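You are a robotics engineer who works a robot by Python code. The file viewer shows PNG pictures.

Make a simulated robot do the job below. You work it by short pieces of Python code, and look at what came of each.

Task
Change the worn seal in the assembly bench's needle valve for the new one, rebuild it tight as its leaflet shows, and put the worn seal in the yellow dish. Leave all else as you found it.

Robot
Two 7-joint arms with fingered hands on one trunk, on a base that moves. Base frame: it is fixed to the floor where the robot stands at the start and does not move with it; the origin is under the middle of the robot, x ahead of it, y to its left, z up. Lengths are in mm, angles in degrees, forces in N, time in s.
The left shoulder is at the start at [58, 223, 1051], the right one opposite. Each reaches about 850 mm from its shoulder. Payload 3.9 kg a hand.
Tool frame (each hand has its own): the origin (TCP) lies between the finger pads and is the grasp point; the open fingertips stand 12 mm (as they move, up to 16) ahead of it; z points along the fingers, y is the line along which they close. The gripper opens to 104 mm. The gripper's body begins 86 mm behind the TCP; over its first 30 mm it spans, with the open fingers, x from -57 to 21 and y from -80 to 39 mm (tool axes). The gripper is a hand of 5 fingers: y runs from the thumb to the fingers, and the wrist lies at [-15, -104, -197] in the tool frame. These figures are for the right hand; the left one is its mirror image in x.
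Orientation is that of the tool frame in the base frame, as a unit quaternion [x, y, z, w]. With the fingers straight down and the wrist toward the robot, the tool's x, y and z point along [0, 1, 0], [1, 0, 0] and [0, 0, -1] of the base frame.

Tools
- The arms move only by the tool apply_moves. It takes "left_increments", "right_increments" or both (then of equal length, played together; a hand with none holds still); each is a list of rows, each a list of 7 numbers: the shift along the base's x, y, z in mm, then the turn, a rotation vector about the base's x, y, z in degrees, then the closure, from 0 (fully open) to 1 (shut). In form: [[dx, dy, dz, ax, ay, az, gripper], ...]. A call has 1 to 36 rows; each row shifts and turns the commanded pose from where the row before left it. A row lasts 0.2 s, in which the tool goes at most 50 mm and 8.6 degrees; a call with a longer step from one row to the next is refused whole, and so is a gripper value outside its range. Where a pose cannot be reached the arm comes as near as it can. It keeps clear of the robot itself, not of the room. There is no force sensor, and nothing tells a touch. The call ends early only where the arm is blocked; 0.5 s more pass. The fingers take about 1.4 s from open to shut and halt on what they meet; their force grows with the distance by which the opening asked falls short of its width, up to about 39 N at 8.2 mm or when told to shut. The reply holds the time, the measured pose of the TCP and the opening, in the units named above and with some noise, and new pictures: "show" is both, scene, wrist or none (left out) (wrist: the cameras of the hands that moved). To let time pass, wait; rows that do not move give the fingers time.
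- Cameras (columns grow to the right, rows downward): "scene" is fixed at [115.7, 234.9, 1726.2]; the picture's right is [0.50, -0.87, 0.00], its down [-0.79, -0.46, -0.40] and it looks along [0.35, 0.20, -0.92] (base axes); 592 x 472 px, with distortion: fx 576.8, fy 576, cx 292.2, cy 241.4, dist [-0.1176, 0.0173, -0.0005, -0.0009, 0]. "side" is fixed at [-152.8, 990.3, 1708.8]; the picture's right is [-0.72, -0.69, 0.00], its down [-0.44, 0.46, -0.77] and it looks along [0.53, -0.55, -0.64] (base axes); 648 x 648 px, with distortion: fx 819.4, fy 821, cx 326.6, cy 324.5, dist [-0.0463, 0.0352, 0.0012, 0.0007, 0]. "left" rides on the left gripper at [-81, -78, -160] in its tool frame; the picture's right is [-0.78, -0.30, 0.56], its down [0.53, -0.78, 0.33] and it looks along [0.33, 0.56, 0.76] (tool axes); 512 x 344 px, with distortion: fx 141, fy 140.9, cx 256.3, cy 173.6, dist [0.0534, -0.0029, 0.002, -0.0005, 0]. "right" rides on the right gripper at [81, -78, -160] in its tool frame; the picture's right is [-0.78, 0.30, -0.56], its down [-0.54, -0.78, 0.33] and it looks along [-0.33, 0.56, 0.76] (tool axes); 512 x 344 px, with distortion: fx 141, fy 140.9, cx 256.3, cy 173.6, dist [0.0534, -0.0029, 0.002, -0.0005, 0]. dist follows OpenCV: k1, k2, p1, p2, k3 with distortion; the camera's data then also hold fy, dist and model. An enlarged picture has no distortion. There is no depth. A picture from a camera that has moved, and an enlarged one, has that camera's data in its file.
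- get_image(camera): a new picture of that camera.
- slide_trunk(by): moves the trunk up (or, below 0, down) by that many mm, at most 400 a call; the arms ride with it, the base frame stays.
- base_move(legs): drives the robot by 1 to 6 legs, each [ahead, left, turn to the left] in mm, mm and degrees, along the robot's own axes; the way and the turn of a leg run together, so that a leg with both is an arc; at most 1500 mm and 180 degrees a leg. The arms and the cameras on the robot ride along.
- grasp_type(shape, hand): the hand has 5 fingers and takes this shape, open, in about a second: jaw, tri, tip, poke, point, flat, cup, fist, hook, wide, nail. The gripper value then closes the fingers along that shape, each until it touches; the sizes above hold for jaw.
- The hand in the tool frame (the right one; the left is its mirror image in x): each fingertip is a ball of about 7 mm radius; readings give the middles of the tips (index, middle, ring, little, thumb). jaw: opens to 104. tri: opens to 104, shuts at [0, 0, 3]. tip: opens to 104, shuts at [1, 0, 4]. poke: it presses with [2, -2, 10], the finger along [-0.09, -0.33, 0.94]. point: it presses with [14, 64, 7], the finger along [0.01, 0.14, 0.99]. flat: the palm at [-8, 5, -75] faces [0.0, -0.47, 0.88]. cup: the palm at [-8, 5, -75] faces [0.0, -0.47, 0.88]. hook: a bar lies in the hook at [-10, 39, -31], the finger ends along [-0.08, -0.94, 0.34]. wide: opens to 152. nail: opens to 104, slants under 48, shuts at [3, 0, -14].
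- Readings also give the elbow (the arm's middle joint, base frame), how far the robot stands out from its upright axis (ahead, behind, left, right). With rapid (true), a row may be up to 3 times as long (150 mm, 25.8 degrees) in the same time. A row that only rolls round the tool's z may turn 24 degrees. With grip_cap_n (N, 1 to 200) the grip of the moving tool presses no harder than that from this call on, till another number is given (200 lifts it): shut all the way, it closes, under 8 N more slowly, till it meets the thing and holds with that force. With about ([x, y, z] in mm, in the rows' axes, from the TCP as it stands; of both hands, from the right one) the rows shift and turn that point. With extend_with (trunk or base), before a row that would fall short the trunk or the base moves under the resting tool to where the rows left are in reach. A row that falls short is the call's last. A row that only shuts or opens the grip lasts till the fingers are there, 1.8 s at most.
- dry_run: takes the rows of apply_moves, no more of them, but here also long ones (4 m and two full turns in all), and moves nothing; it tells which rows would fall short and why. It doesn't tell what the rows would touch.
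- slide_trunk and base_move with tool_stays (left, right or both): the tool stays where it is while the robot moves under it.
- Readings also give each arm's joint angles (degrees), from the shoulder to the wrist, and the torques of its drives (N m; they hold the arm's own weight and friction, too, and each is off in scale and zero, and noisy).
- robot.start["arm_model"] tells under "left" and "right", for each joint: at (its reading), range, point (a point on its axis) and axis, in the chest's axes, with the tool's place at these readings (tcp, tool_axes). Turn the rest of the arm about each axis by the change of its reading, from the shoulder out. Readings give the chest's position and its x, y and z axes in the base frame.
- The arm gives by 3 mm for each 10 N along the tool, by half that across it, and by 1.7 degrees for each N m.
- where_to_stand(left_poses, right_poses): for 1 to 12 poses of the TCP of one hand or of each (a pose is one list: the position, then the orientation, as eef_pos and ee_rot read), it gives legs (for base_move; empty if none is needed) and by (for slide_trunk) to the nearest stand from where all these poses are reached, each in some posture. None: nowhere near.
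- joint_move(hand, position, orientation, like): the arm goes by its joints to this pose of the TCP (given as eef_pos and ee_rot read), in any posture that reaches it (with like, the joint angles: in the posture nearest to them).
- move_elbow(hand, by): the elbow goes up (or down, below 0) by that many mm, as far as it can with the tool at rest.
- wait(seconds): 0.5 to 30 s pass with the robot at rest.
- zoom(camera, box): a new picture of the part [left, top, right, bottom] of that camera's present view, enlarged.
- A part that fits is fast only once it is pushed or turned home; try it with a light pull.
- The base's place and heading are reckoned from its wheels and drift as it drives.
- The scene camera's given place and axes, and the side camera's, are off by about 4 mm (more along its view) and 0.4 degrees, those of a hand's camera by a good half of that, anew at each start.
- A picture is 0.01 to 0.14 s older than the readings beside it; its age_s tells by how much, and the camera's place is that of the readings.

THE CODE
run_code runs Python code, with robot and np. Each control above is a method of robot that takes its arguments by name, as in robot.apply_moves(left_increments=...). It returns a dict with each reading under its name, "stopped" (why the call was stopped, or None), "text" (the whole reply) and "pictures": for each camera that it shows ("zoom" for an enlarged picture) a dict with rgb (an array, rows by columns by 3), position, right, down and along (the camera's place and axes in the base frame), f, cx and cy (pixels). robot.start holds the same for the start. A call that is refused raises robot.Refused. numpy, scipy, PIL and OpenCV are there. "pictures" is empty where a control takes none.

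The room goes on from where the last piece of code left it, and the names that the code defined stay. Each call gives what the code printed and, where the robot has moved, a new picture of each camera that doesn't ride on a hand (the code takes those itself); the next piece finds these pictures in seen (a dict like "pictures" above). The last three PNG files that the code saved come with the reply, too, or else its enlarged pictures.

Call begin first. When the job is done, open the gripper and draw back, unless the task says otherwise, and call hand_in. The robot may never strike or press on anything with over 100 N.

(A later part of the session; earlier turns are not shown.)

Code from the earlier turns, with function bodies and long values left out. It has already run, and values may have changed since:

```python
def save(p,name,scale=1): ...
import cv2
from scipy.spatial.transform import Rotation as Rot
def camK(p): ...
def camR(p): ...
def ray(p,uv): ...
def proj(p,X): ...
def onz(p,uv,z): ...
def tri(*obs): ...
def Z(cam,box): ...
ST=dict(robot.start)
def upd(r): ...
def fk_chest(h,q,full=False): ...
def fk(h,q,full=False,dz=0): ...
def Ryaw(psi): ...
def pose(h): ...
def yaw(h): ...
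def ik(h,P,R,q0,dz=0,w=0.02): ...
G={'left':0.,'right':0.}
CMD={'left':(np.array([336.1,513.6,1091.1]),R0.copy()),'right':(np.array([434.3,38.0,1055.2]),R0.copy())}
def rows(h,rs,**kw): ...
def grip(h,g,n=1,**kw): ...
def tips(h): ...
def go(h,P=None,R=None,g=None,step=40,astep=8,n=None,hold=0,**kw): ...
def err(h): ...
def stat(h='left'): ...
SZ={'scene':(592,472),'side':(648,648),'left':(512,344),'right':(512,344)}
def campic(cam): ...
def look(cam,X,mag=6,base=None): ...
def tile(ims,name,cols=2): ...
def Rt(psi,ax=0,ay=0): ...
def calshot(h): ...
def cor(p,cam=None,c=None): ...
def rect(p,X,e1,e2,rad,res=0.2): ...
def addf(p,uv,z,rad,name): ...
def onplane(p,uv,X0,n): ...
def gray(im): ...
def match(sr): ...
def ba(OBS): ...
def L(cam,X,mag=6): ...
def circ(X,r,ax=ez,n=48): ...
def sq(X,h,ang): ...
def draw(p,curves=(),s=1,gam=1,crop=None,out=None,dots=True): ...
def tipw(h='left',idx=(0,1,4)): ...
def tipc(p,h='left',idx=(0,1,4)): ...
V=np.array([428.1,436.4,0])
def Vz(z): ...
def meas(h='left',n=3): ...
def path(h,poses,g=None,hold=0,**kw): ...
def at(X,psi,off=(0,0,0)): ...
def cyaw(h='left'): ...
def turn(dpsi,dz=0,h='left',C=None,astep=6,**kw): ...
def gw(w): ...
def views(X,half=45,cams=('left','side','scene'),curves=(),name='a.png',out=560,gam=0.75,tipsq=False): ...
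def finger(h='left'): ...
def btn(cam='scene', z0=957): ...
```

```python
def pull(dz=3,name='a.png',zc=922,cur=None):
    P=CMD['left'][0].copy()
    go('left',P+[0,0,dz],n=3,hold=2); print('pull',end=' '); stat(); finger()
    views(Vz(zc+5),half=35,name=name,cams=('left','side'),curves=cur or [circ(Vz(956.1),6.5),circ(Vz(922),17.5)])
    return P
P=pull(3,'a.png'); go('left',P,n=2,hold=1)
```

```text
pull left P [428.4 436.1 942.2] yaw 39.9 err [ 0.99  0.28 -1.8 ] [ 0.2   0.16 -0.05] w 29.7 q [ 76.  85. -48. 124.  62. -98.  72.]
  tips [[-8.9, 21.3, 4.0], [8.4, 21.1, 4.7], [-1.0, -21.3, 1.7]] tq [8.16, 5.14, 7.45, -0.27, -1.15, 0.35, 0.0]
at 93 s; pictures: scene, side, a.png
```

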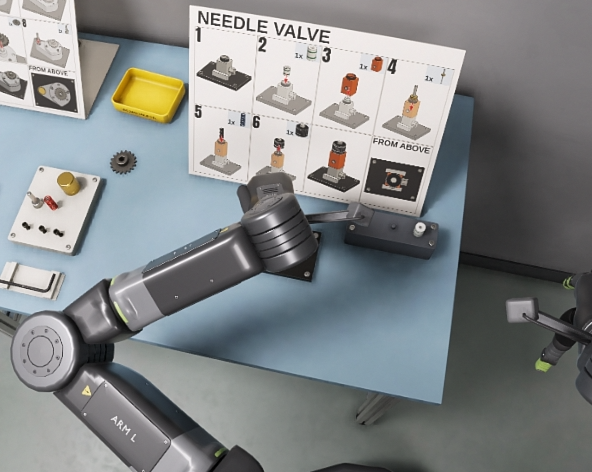

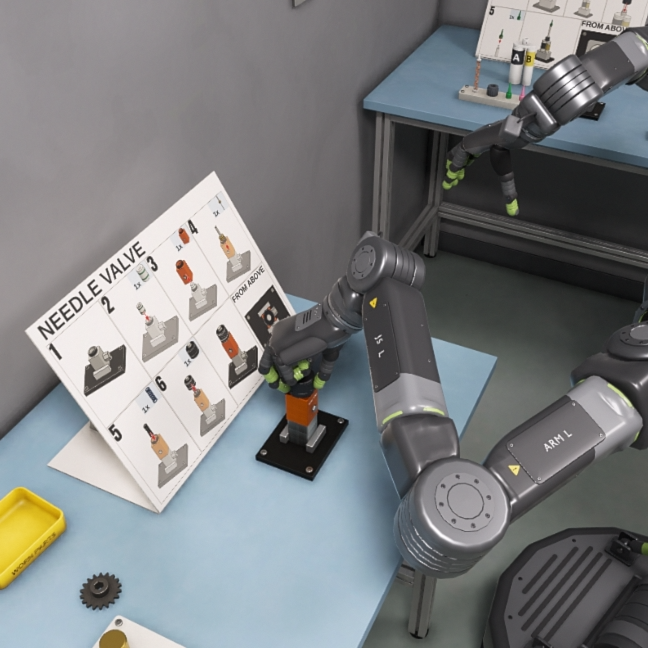

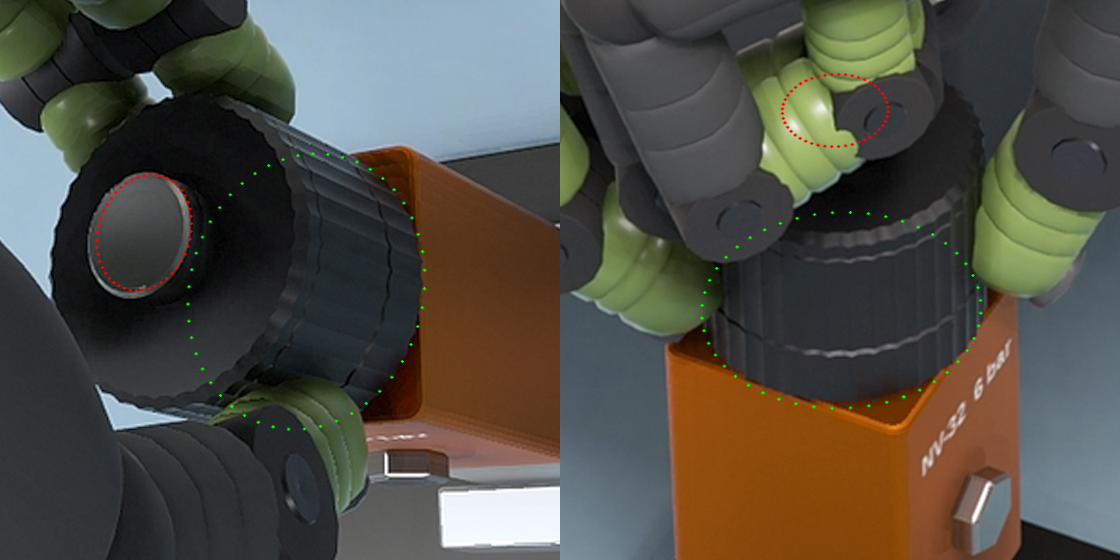

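```python
def stroke(z,a0,a1,dz,force=14,wopen=56,wnear=42,off=(0,0.9,0),seg=45):
    grip('left',gw(wopen),2)
    go('left',*at(Vz(z),a0,off),hold=1)
    grip('left',gw(wnear),1); grip('left',1,3,grip_cap_n=force); print('gripped',end=' ');stat(); finger()
    n=int(np.ceil(abs(a1-a0)/seg))
    for k in range(n):
        turn((a1-a0)/n,dz/n,astep=5,hold=1); stat(); finger()
stroke(941.5,-50,40,0.8)
P=pull(3,'a.png')
```

```text
gripped left P [427.7 437.4 940. ] yaw -50.2 err [ 0.18  0.31 -1.5 ] [-0.12  0.32 -0.23] w 30.4 q [ 79.  89. -54.  98. 116. -78. -40.]
  tips [[-7.9, 20.9, 3.9], [8.5, 21.8, 3.5], [-0.2, -22.7, 3.4]] tq [7.52, 4.03, 7.01, -0.13, 0.34, 0.55, -0.04]
left P [426.3 435.5 941.1] yaw -5.1 err [-0.9  -0.98 -0.8 ] [-0.39  0.26 -0.11] w 29.4 q [ 76.  96. -51. 116.  88. -67.  18.]
  tips [[-7.9, 20.9, 3.9], [8.5, 21.8, 3.5], [-0.2, -22.7, 3.4]] tq [5.54, 5.51, 6.84, -1.4, -0.68, 0.86, -0.11]
left P [428.  435.2 941.6] yaw 39.9 err [ 0.59 -0.62 -0.7 ] [ 0.01 -0.26 -0.05] w 29.0 q [ 77.  85. -49. 124.  62. -97.  72.]
  tips [[-7.9, 20.9, 3.9], [7.4, 22.2, 4.0], [-0.2, -22.7, 3.4]] tq [7.54, 4.09, 6.27, -1.06, -0.85, -0.01, -0.06]
pull left P [427.4 435.  942.3] yaw 39.9 err [-0.01 -0.82 -3.  ] [-0.16  0.2  -0.05] w 27.9 q [ 77.  85. -49. 124.  63. -97.  72.]
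  tips [[-9.1, 20.9, 4.3], [8.1, 22.3, 4.2], [-0.3, -21.8, 2.9]] tq [9.62, 4.8, 8.02, -1.41, -1.55, 0.07, -0.1]
at 107 s; pictures: scene, side, a.png
```

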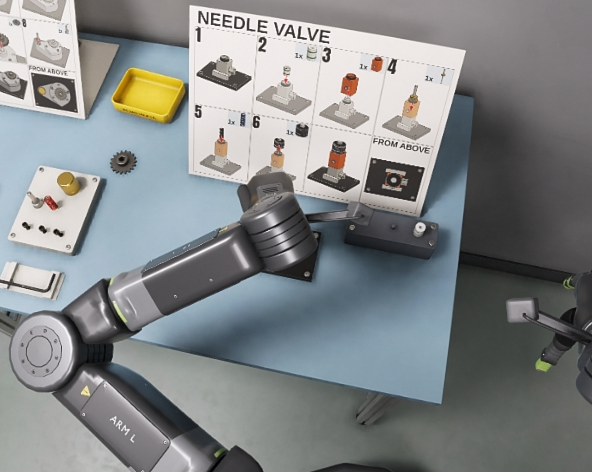

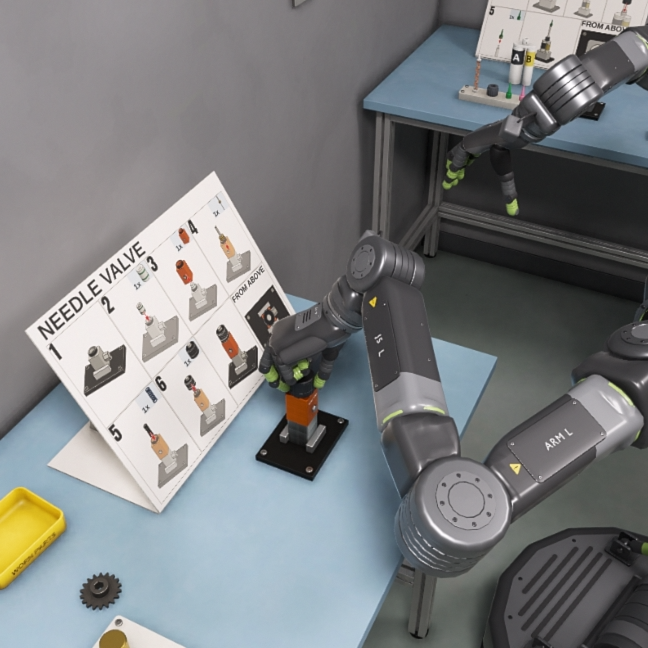

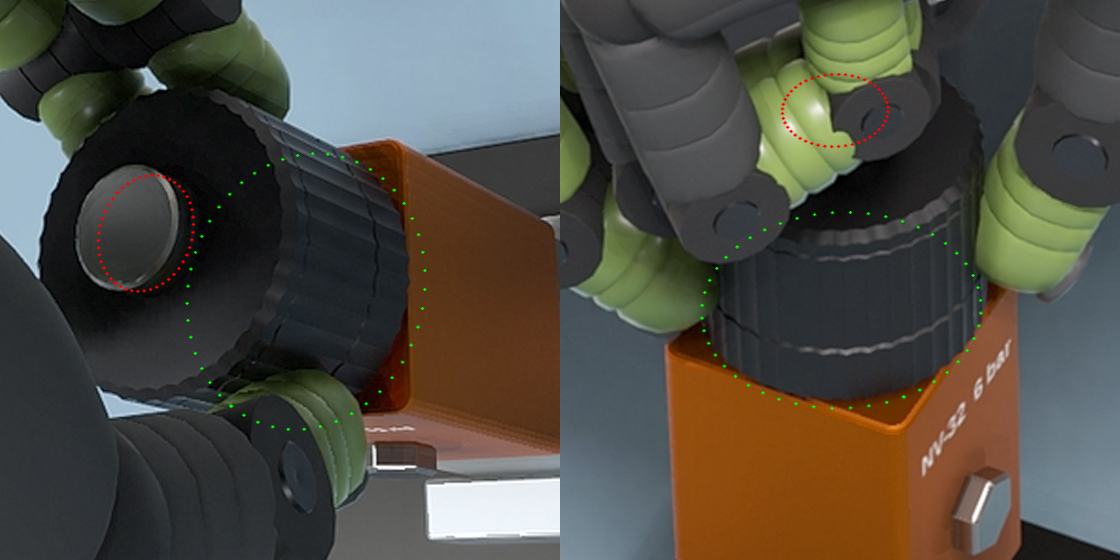

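```python
go('left',P,n=2)
stroke(941.5,-50,40,0.8)
P=pull(3,'a.png')
```

```text
gripped left P [427.2 437.  940.2] yaw -49.9 err [-0.32 -0.09 -1.3 ] [ 0.04 -0.11  0.13] w 27.6 q [ 76.  90. -51.  98. 116. -77. -40.]
  tips [[-8.3, 20.2, 3.9], [8.9, 21.8, 4.3], [0.2, -21.7, 3.8]] tq [6.92, 5.05, 6.46, 0.07, 0.48, 0.51, -0.05]
left P [426.9 435.4 940.1] yaw -4.8 err [-0.3  -1.08 -1.8 ] [-0.08  0.08  0.22] w 25.1 q [ 81.  96. -57. 117.  87. -67.  18.]
  tips [[-9.3, 21.1, 4.9], [8.9, 21.8, 4.3], [-0.8, -21.0, 3.6]] tq [4.41, 4.06, 5.75, -0.37, -0.2, -0.01, -0.1]
left P [427.2 435.  940.4] yaw 40.2 err [-0.21 -0.82 -1.9 ] [-0.1  -0.21  0.2 ] w 24.7 q [ 80.  85. -52. 124.  62. -97.  72.]
  tips [[-9.8, 21.7, 3.9], [9.3, 20.8, 4.0], [-1.0, -21.3, 3.3]] tq [6.25, 3.28, 4.61, -0.12, -0.13, -0.4, -0.14]
pull left P [428.6 435.4 940. ] yaw 40.2 err [ 1.19 -0.42 -5.3 ] [-0.1   0.05  0.2 ] w 26.2 q [ 80.  85. -52. 124.  63. -97.  72.]
  tips [[-9.5, 21.2, 3.4], [9.3, 20.8, 4.0], [0.3, -20.8, 2.1]] tq [7.29, 4.67, 6.34, 0.15, -0.52, -0.27, -0.14]
at 121 s; pictures: scene, side, a.png
```

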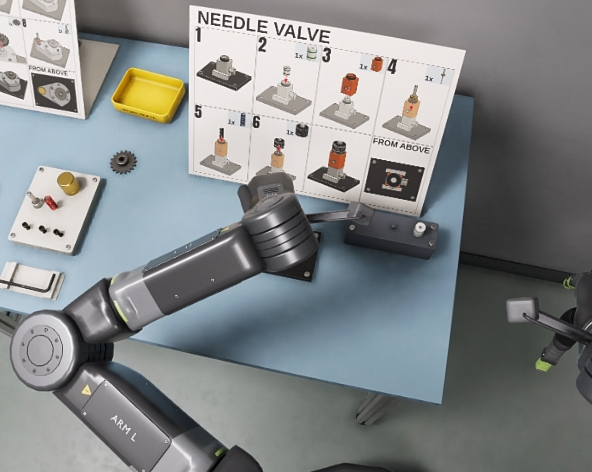

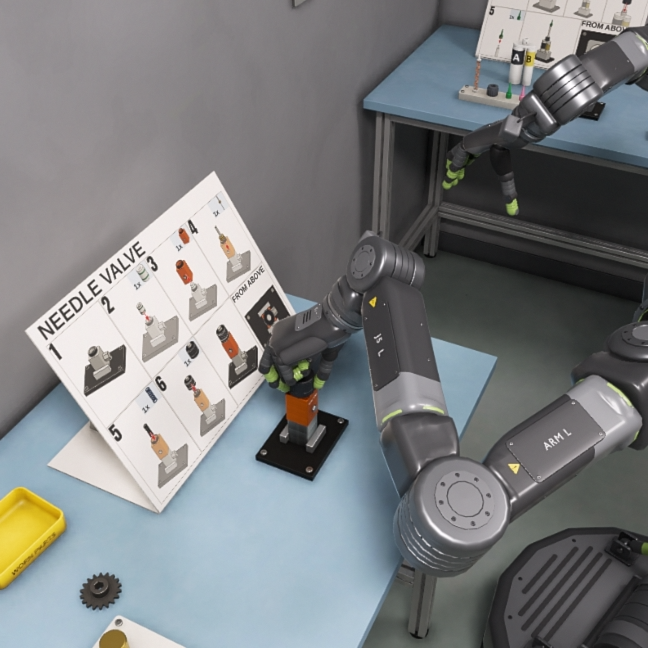

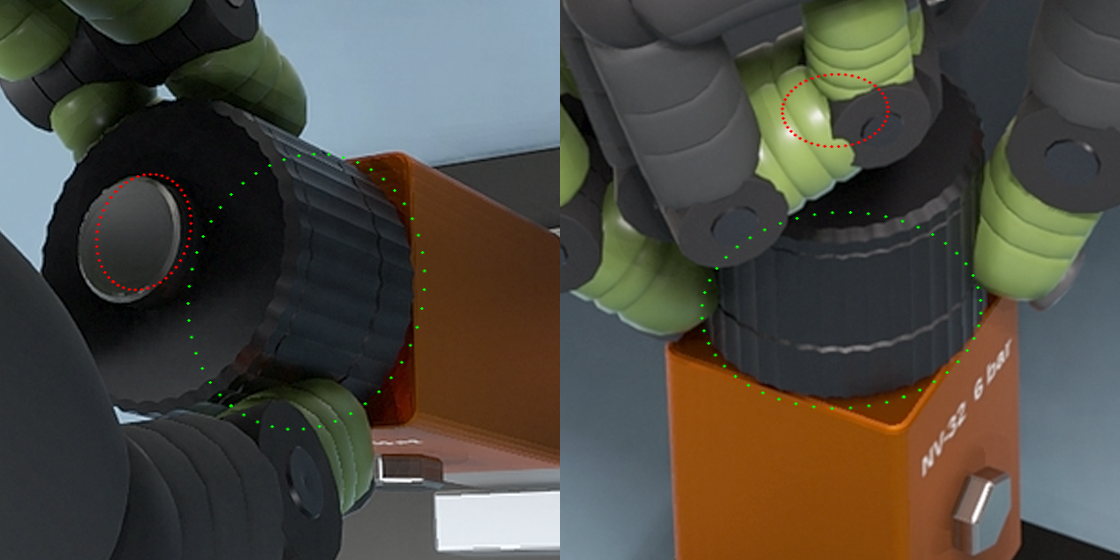

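```python
def sync(h='left',rot=False):
    P,R=pose(h); CMD[h]=(P,R if rot else CMD[h][1])
def stroke(z,a0,a1,dz,force=14,wopen=56,wnear=42,off=(0,0.9,0),seg=45):
    grip('left',gw(wopen),2)
    go('left',*at(Vz(z),a0,off),hold=1)
    print('free',end=' ');stat()
    if np.linalg.norm(err('left')[0])>1.0:
        CMD['left']=(CMD['left'][0]+0.8*err('left')[0],CMD['left'][1]); go('left',*at(Vz(z),a0,off),hold=1)
    grip('left',gw(wnear),1); grip('left',1,3,grip_cap_n=force); print('gripped',end=' ');stat(); finger()
    n=int(np.ceil(abs(a1-a0)/seg))
    for k in range(n):
        turn((a1-a0)/n,dz/n,astep=5,hold=1); stat(); finger()
stroke(942.5,-50,40,0.5)
P=pull(3,'a.png')
```

```text
free left P [427.7 435.3 941.4] yaw -49.9 err [ 0.18 -1.79 -1.1 ] [-0.18 -0.19  0.13] w 56.7 q [ 77.  89. -52.  98. 116. -77. -40.]
gripped left P [427.  437.1 941. ] yaw -49.9 err [-0.52  0.01 -1.5 ] [-0.25  0.03  0.13] w 28.7 q [ 77.  89. -52.  98. 116. -77. -40.]
  tips [[-10.1, 21.5, 3.6], [7.9, 22.6, 4.1], [-1.1, -20.6, 2.9]] tq [7.23, 5.14, 6.58, -0.07, 0.44, 0.55, -0.07]
left P [427.  436.6 941.4] yaw -4.9 err [-0.2   0.12 -1.35] [-0.24  0.09  0.06] w 26.5 q [ 75.  97. -51. 116.  89. -67.  18.]
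  tips [[-10.1, 21.5, 3.6], [9.4, 21.8, 4.2], [-1.1, -20.6, 2.9]] tq [4.66, 5.22, 6.33, -1.56, -0.82, 0.37, -0.12]
left P [427.6 434.7 941.7] yaw 39.9 err [ 0.19 -1.12 -1.3 ] [ 0.26  0.01 -0.05] w 26.5 q [ 74.  85. -46. 124.  62. -98.  72.]
  tips [[-10.1, 21.5, 3.6], [9.4, 21.8, 4.2], [-1.1, -20.6, 2.9]] tq [6.27, 5.79, 5.33, -1.54, -1.11, -0.68, -0.21]
pull left P [427.6 434.6 942.2] yaw 39.9 err [ 0.19 -1.22 -3.8 ] [ 0.15  0.31 -0.05] w 26.1 q [ 75.  84. -46. 124.  62. -98.  72.]
  tips [[-10.1, 21.5, 3.6], [9.4, 21.8, 4.2], [-1.1, -20.6, 2.9]] tq [8.35, 5.74, 7.04, -1.03, -1.48, -0.29, -0.13]
at 134 s; pictures: scene, side, a.png
```

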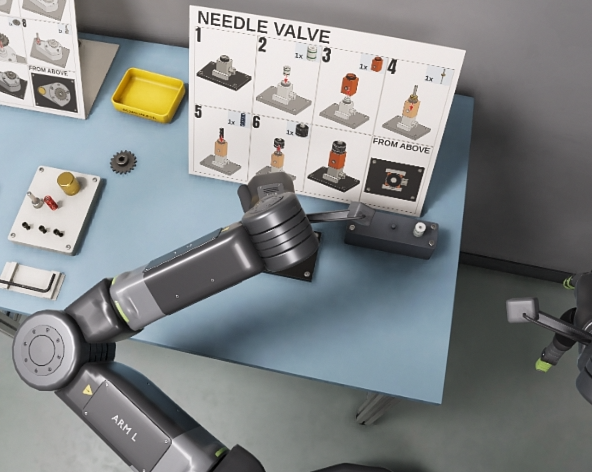

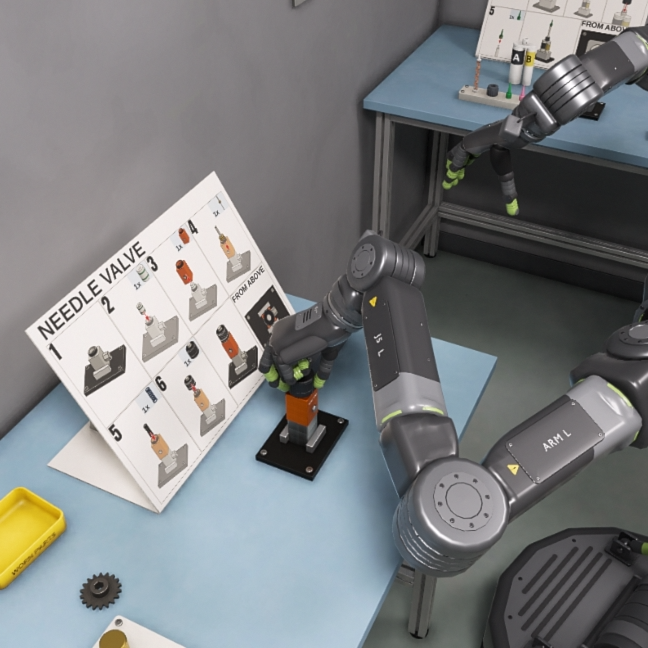

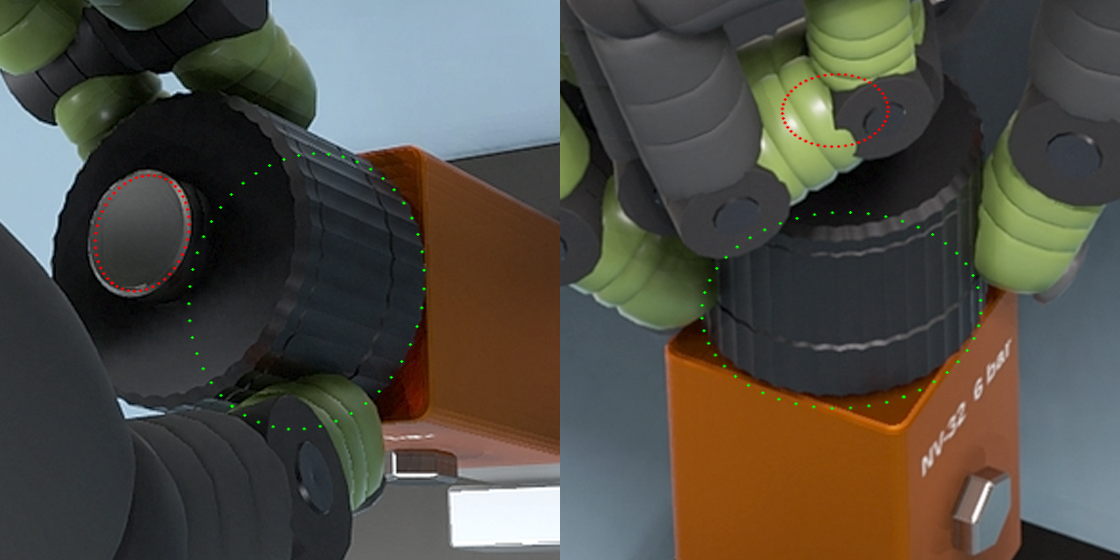

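```python
def sidecrop(X,half=35): return draw(L('side',X),crop=(X,half),out=560,gam=0.75)
def vshift(a,b,box):
    x0,y0,x1,y1=box; T=gray(a['rgb'])[y0:y1,x0:x1]; I=gray(b['rgb'])[max(0,y0-60):y1+20,x0-12:x1+12]
    M=cv2.matchTemplate(I,T,cv2.TM_CCOEFF_NORMED); _,m,_,(u,v)=cv2.minMaxLoc(M)
    return -(v-(y0-max(0,y0-60)))/8/0.73,m
z=943.; tot=405
for k in range(3):
    go('left',P,n=2)
    stroke(z,-50,40,0.5); z+=0.5; tot+=90
    a=sidecrop(Vz(927)); P=pull(3,'a.png'); b=sidecrop(Vz(927))
    s=vshift(a,b,(230,310,330,365)); print('TOTAL',tot,'rise on pull',s)
    if s[0]>1.2 or s[1]<0.7: break
tile([a,b],'b.png')
```

```text
free left P [425.5 436.9 941.2] yaw -50.1 err [-2.02 -0.19 -1.8 ] [-0.04  0.11 -0.12] w 57.3 q [ 74.  89. -48.  98. 116. -78. -40.]
gripped left P [428.8 437.4 943. ] yaw -50.0 err [1.28 0.31 0.  ] [-0.11 -0.04 -0.01] w 26.5 q [ 74.  89. -48.  98. 116. -78. -40.]
  tips [[-9.1, 20.5, 4.6], [8.5, 21.3, 3.9], [0.3, -22.1, 3.1]] tq [6.86, 6.42, 6.4, -0.33, 0.24, 0.25, -0.13]
left P [427.5 435.1 941.9] yaw -4.9 err [ 0.3  -1.38 -1.35] [-0.18 -0.32  0.06] w 26.8 q [ 71.  97. -46. 116.  89. -66.  18.]
  tips [[-9.1, 20.5, 4.6], [8.9, 20.3, 3.9], [1.2, -21.8, 3.0]] tq [4.64, 5.57, 6.18, -0.45, -0.16, 0.87, -0.01]
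left P [427.2 437.4 943.8] yaw 40.2 err [-0.21  1.58  0.3 ] [-0.04 -0.36  0.2 ] w 26.6 q [ 71.  84. -41. 124.  62. -99.  71.]
  tips [[-9.1, 20.5, 4.6], [8.9, 20.3, 3.9], [-0.2, -22.2, 3.1]] tq [6.86, 3.78, 5.31, 0.16, -0.16, 0.45, -0.01]
pull left P [427.4 437.4 944.3] yaw 40.2 err [-0.01  1.58 -2.2 ] [0.  0.  0.2] w 26.9 q [  71.   84.  -41.  124.   62. -100.   71.]
  tips [[-9.1, 20.5, 4.6], [8.9, 20.3, 3.9], [-0.2, -22.2, 3.1]] tq [8.46, 4.7, 7.17, 0.07, -0.85, 1.02, 0.08]
TOTAL 495 rise on pull (0.0, 0.9943263530731201)
free left P [428.5 435.6 942.4] yaw -50.0 err [ 0.98 -1.49 -1.1 ] [-0.15  0.07 -0.01] w 56.6 q [ 71.  89. -44.  98. 116. -78. -40.]
gripped left P [428.2 436.7 943.3] yaw -49.9 err [ 0.68 -0.39 -0.2 ] [-0.23  0.28  0.13] w 26.5 q [ 71.  89. -44.  98. 116. -78. -40.]
  tips [[-8.5, 20.1, 4.2], [7.9, 21.3, 3.9], [-0.5, -21.4, 2.7]] tq [7.2, 7.17, 6.63, -0.47, 0.23, 0.29, -0.13]
left P [428.9 436.  943.3] yaw -5.1 err [ 1.7  -0.48 -0.45] [-0.25 -0.23 -0.11] w 25.8 q [ 67.  98. -43. 116.  90. -66.  18.]
  tips [[-8.5, 20.1, 4.2], [7.9, 21.3, 3.9], [-0.5, -21.4, 2.7]] tq [4.85, 7.34, 6.26, -1.42, -0.63, 0.42, -0.08]
left P [428.6 435.6 943.6] yaw 40.1 err [ 1.19 -0.22 -0.4 ] [ 0.01 -0.26  0.1 ] w 25.5 q [ 70.  84. -40. 124.  62. -99.  71.]
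  tips [[-8.5, 20.1, 4.2], [7.9, 21.3, 3.9], [-0.5, -21.4, 2.7]] tq [6.96, 5.72, 5.24, -0.14, -0.44, -0.65, -0.15]
pull left P [427.4 436.4 943.9] yaw 39.9 err [-0.01  0.58 -3.1 ] [-0.05 -0.1  -0.05] w 25.3 q [ 70.  84. -40. 124.  62. -99.  71.]
  tips [[-8.5, 20.1, 4.2], [8.8, 21.0, 3.8], [-0.5, -21.4, 2.7]] tq [8.61, 6.96, 7.25, -0.12, -0.97, -0.09, -0.06]
TOTAL 585 rise on pull (0.0, 0.9943872094154358)
free left P [427.2 437.8 944.5] yaw -50.1 err [-0.32  0.71  0.5 ] [-0.11 -0.04 -0.12] w 57.4 q [ 71.  89. -45.  98. 116. -78. -40.]
gripped left P [427.  437.8 944.1] yaw -50.0 err [-0.52  0.71  0.1 ] [-0.19  0.18 -0.01] w 30.7 q [ 71.  89. -45.  98. 116. -78. -40.]
  tips [[-8.9, 22.0, 3.6], [9.5, 22.2, 3.0], [0.0, -21.5, 1.7]] tq [7.65, 6.49, 7.13, -0.26, 0.5, 0.63, -0.06]
left P [426.6 435.  945. ] yaw -4.9 err [-0.6  -1.48  0.75] [-0.41 -0.06  0.06] w 29.2 q [ 67.  97. -43. 116.  90. -66.  18.]
  tips [[-8.9, 22.0, 3.6], [9.5, 22.2, 3.0], [0.1, -21.2, 3.3]] tq [4.42, 5.94, 6.44, -0.69, -0.31, 0.44, -0.08]
left P [426.  435.1 944.2] yaw 40.1 err [-1.41 -0.72 -0.3 ] [0.  0.  0.1] w 30.0 q [ 68.  84. -39. 124.  62. -99.  71.]
  tips [[-8.9, 22.0, 3.6], [9.5, 22.2, 3.0], [-1.4, -21.2, 3.4]] tq [6.22, 4.88, 5.17, 0.62, -0.08, 0.14, -0.03]
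pull left P [426.1 435.1 944.3] yaw 39.9 err [-1.31 -0.72 -3.2 ] [-0.06  0.15 -0.05] w 30.0 q [  68.   84.  -39.  124.   62. -100.   71.]
  tips [[-8.9, 22.0, 3.6], [9.5, 22.2, 3.0], [-1.4, -21.2, 3.4]] tq [8.35, 6.02, 6.75, 0.35, -0.59, 0.15, -0.08]
TOTAL 675 rise on pull (0.0, 0.9962669610977173)
at 178 s; pictures: scene, side, a.png, b.png
```

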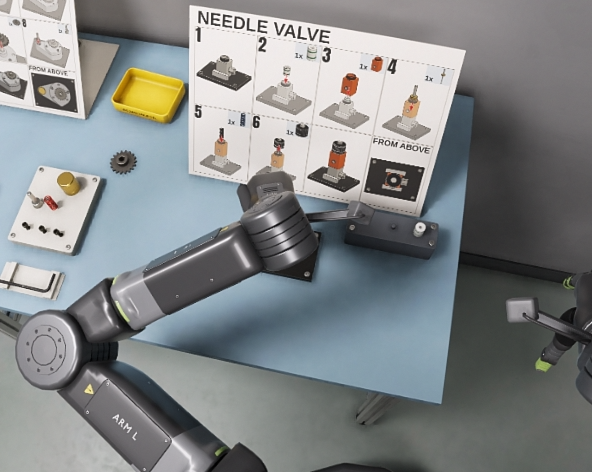

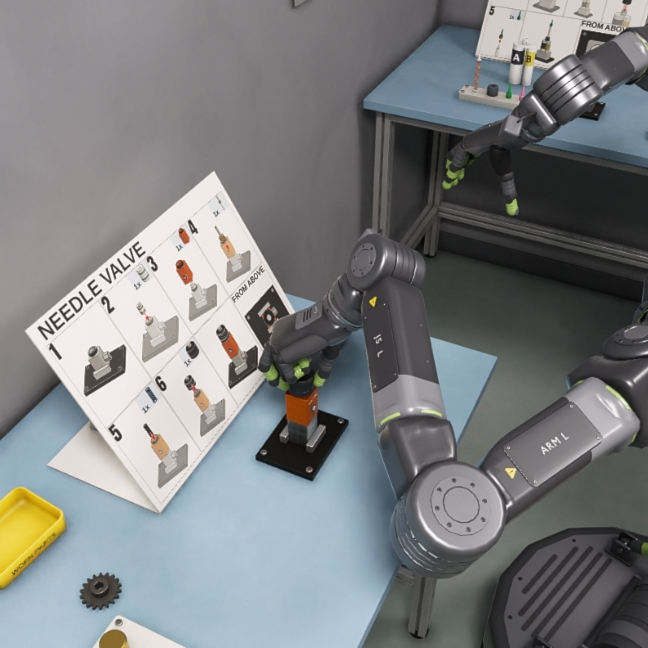

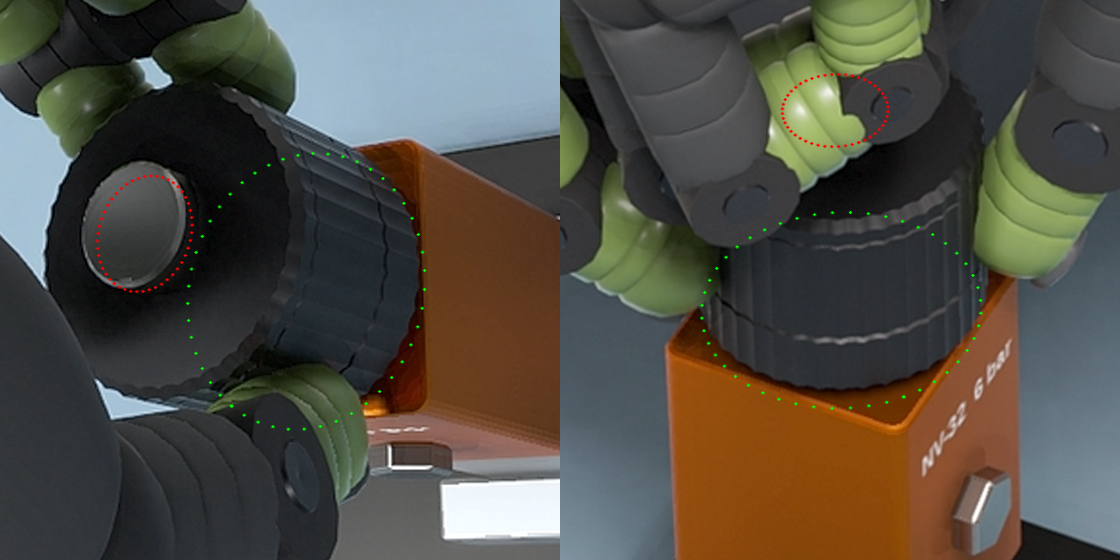

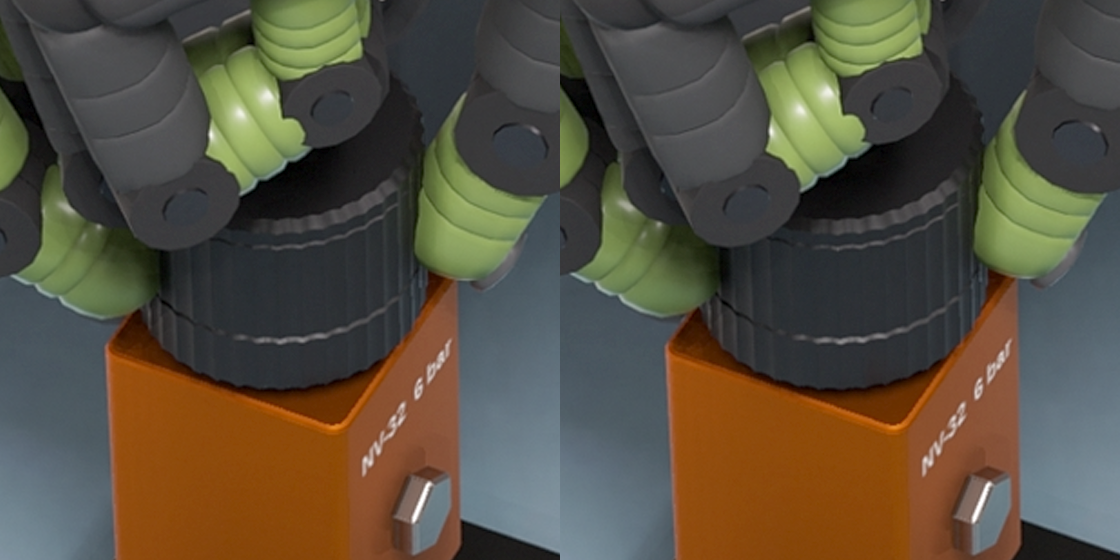

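```python
import io,contextlib
def quiet(f,*a,**k):
    b=io.StringIO()
    with contextlib.redirect_stdout(b): r=f(*a,**k)
    s=b.getvalue()
    if 'STOPPED' in s: print(s); raise RuntimeError('stopped')
    return r
ref=b
for k in range(3):
    go('left',P,n=2)
    quiet(stroke,z,-50,40,0.4); z+=0.4; tot+=90; stat(); finger()
    a=sidecrop(Vz(927)); P=pull(3,'a.png'); b=sidecrop(Vz(927))
    s=vshift(a,b,(230,305,330,355)); print('TOTAL',tot,'rise on pull',s,'vs ref',vshift(ref,a,(230,305,330,355)))
    if s[0]>1.2 or s[1]<0.7: break
tile([a,b],'b.png')
```

```text
left P [427.2 435.3 945.5] yaw 40.1 err [-0.21 -0.52  0.6 ] [-0.06  0.15  0.1 ] w 31.3 q [  68.   84.  -37.  124.   62. -100.   71.]
  tips [[-9.6, 21.0, 3.4], [9.0, 21.9, 3.3], [-1.5, -21.4, 1.9]] tq [7.79, 6.46, 5.93, -0.69, -0.98, -0.39, -0.15]
pull left P [425.6 434.9 946.8] yaw 40.0 err [-1.81 -0.92 -1.1 ] [-0.11  0.3   0.05] w 29.3 q [  68.   83.  -37.  124.   62. -100.   71.]
  tips [[-9.3, 21.2, 3.7], [9.1, 22.8, 3.6], [-0.4, -21.2, 2.7]] tq [8.53, 6.72, 6.97, -0.62, -1.15, -0.29, -0.16]
TOTAL 765 rise on pull (0.0, 0.9988111257553101) vs ref (0.3424657534246575, 0.9833109378814697)
left P [427.7 435.  945. ] yaw 40.0 err [ 0.29 -0.82 -0.3 ] [-0.2  -0.16  0.05] w 27.5 q [  67.   84.  -37.  124.   62. -100.   71.]
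  tips [[-8.5, 21.0, 3.5], [9.0, 20.2, 4.7], [0.3, -21.7, 3.2]] tq [7.35, 4.13, 5.52, 0.53, -0.04, 0.58, 0.04]
pull left P [426.7 436.2 944.5] yaw 39.9 err [-0.71  0.38 -3.8 ] [-0.15 -0.06 -0.05] w 27.3 q [  67.   84.  -36.  124.   62. -100.   71.]
  tips [[-8.5, 21.0, 3.5], [9.6, 21.2, 3.9], [-1.2, -21.9, 2.9]] tq [8.46, 4.91, 6.72, 0.21, -0.34, 0.36, 0.03]
TOTAL 855 rise on pull (0.0, 0.9926098585128784) vs ref (0.684931506849315, 0.9728024005889893)
left P [429.2 436.3 944.8] yaw 39.8 err [ 1.79  0.48 -0.9 ] [-0.1  -0.21 -0.16] w 29.0 q [  65.   83.  -35.  124.   62. -100.   70.]
  tips [[-7.4, 20.2, 3.9], [9.1, 20.2, 3.8], [0.6, -22.7, 2.1]] tq [8.12, 5.52, 6.26, -0.24, -0.91, 0.5, 0.04]
pull left P [427.8 436.6 945.9] yaw 39.7 err [ 0.39  0.78 -2.8 ] [-0.15 -0.06 -0.31] w 29.0 q [  65.   83.  -35.  124.   62. -100.   70.]
  tips [[-8.5, 19.6, 4.5], [9.1, 20.2, 3.8], [0.6, -22.7, 2.1]] tq [9.05, 5.96, 7.63, 0.45, -0.89, 0.74, 0.06]
TOTAL 945 rise on pull (0.0, 0.9927465915679932) vs ref (1.1986301369863015, 0.9822182655334473)
at 221 s; pictures: scene, side, a.png, b.png
```

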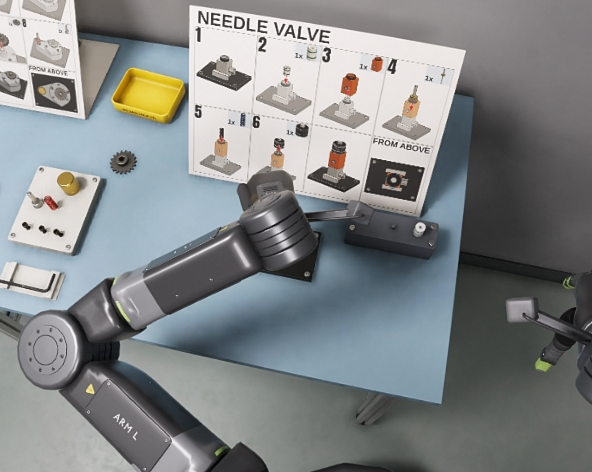

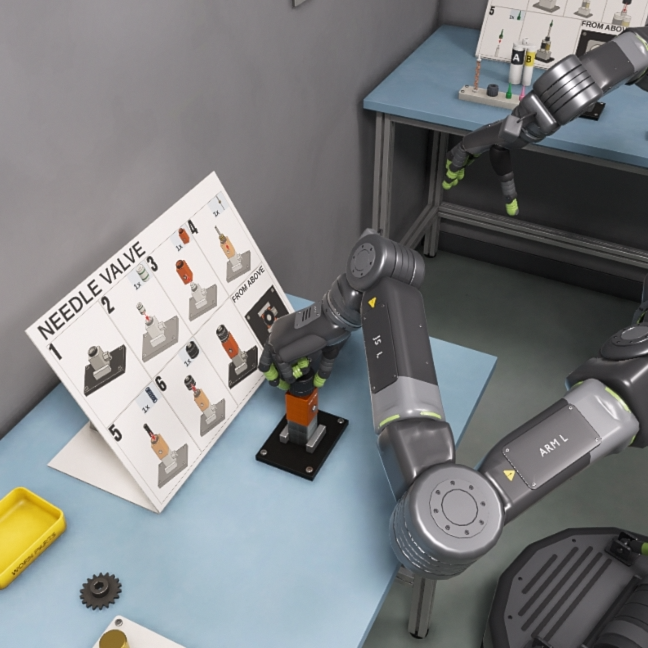

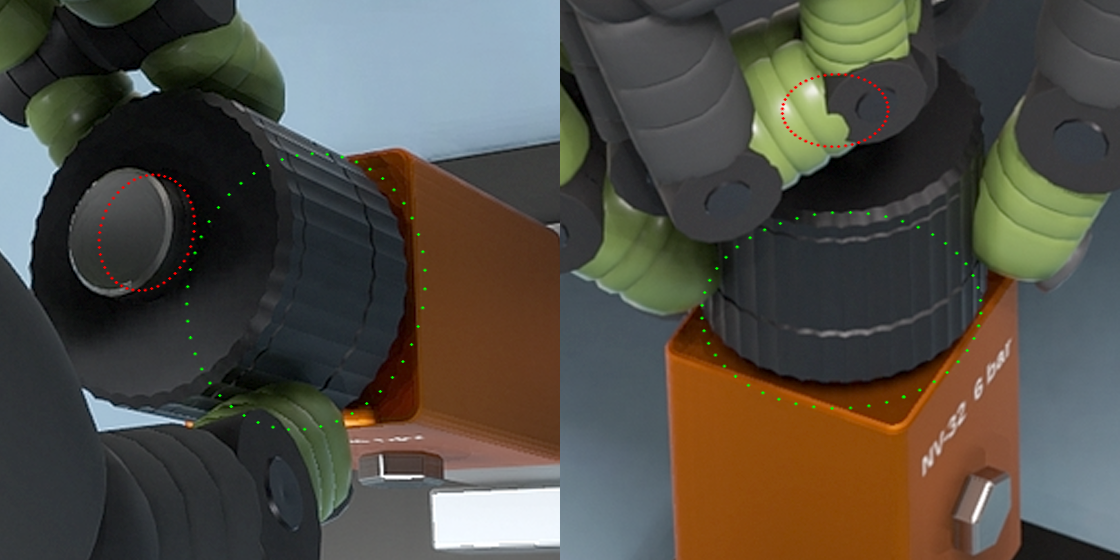

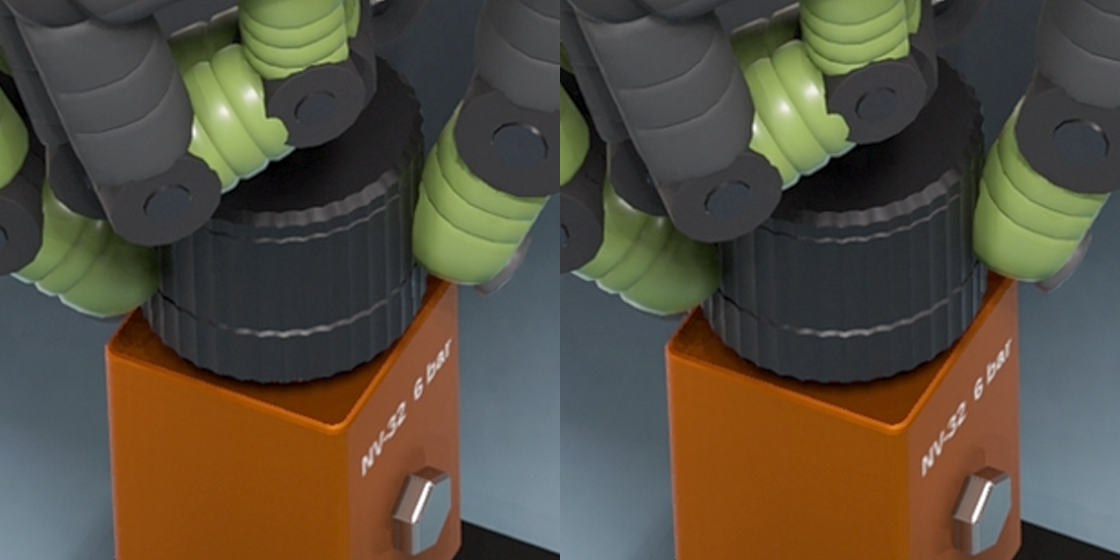

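```python
for k in range(4):
    go('left',P,n=2)
    quiet(stroke,z,-50,40,0.4); z+=0.4; tot+=90; stat(); finger()
    a=sidecrop(Vz(927)); P=pull(3,'a.png'); b=sidecrop(Vz(927))
    s=vshift(a,b,(230,300,330,350)); s2=vshift(ref,a,(230,305,330,355)); print('TOTAL',tot,'rise on pull',s,'vs ref',s2)
    if s[0]>0.6 or s[1]<0.7 or abs(s2[0]-(tot-675)/240)>0.8: break
tile([a,b],'b.png')
```

```text
left P [426.  436.4 945. ] yaw 40.0 err [-1.41  0.58 -1.1 ] [-0.3  -0.11  0.05] w 28.6 q [  66.   84.  -35.  124.   62. -100.   70.]
  tips [[-9.4, 21.9, 3.5], [9.3, 21.5, 4.5], [-0.3, -21.2, 2.8]] tq [7.29, 5.23, 5.32, -0.88, -0.89, 0.45, 0.02]
pull left P [425.4 436.6 946.1] yaw 39.9 err [-2.01  0.78 -3.  ] [-0.21  0.1  -0.05] w 27.7 q [  69.   84.  -38.  124.   63. -100.   71.]
  tips [[-9.4, 21.9, 3.5], [9.3, 21.5, 4.5], [0.2, -21.1, 3.4]] tq [9.09, 5.63, 7.86, -0.4, -1.44, 1.06, 0.08]
TOTAL 1035 rise on pull (0.0, 0.9920639991760254) vs ref (1.5410958904109588, 0.9654229283332825)
left P [427.7 436.  946.9] yaw 39.9 err [0.29 0.18 0.4 ] [-0.2  -0.16 -0.05] w 27.8 q [  69.   84.  -39.  124.   62. -100.   71.]
  tips [[-9.3, 19.5, 4.2], [8.2, 21.0, 3.7], [-0.8, -22.1, 2.4]] tq [6.56, 5.72, 5.42, 0.03, -0.31, 0.13, -0.17]
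pull left P [426.4 435.1 948.8] yaw 39.8 err [-1.01 -0.72 -0.7 ] [-0.1   0.05 -0.16] w 27.3 q [  70.   83.  -38.  124.   63. -100.   70.]
  tips [[-9.3, 19.5, 4.2], [8.2, 21.0, 3.7], [-0.8, -22.1, 2.4]] tq [7.57, 6.16, 5.77, -0.67, -0.71, 0.22, -0.09]
TOTAL 1125 rise on pull (1.8835616438356164, 0.9867923259735107) vs ref (1.8835616438356164, 0.9800170063972473)
at 250 s; pictures: scene, side, a.png, b.png
```

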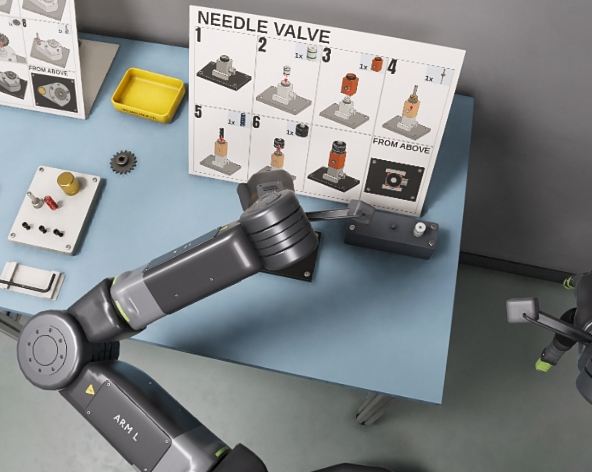

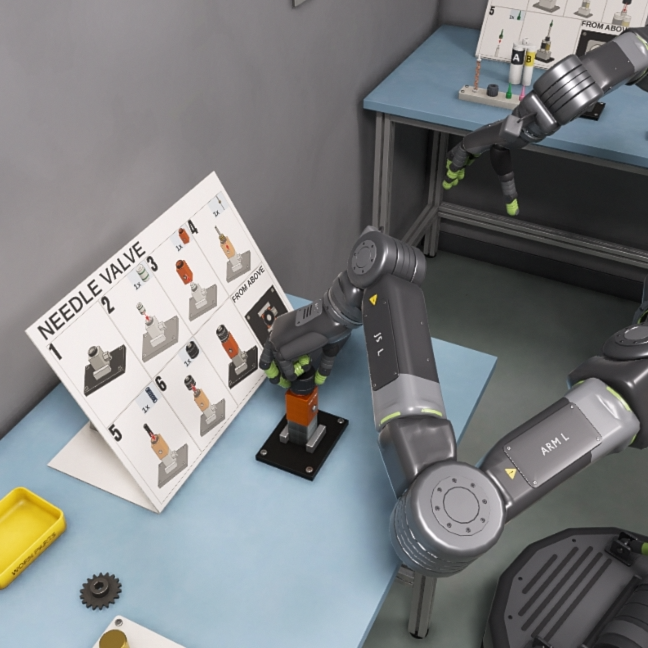

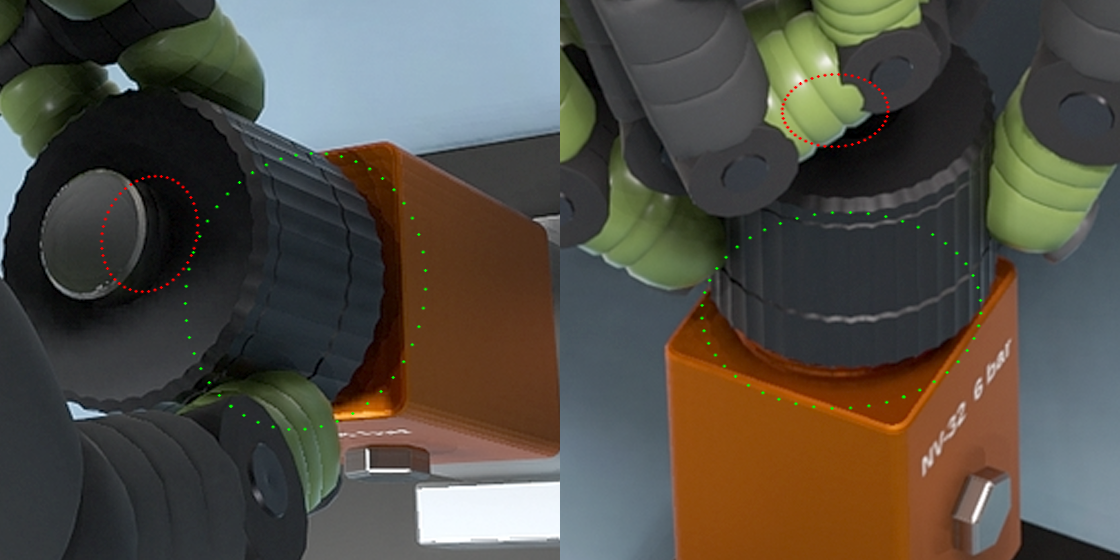

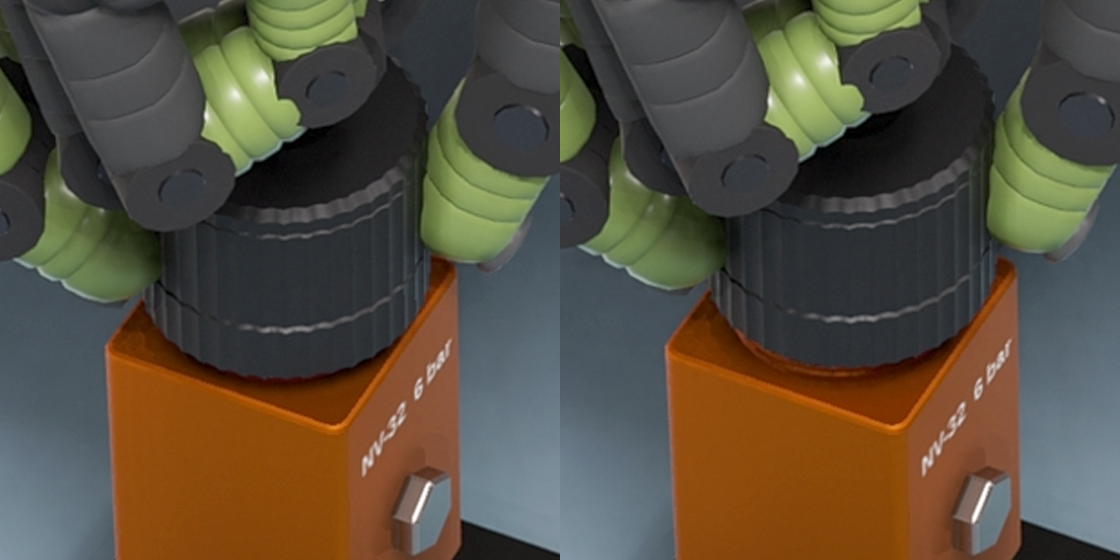

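```python
P=CMD['left'][0]+[0.5,0.5,0]
go('left',P+[0,0,14],step=2,hold=1); stat()
views(Vz(940),half=40,name='a.png',cams=('left','side'))
go('left',P+[0,0,32],step=3,hold=1); stat()
views(Vz(945),half=40,name='b.png',cams=('left','side'));
```

```text
left P [427.8 434.9 963.4] yaw 39.8 err [-0.11 -1.42 -0.1 ] [-0.1   0.05 -0.16] w 28.0 q [  72.   82.  -37.  123.   63. -103.   69.]
left P [427.4 435.2 981. ] yaw 39.8 err [-0.51 -1.12 -0.5 ] [-0.1   0.05 -0.16] w 28.0 q [  74.   80.  -36.  121.   64. -107.   67.]
at 254 s; pictures: scene, side, a.png, b.png
```

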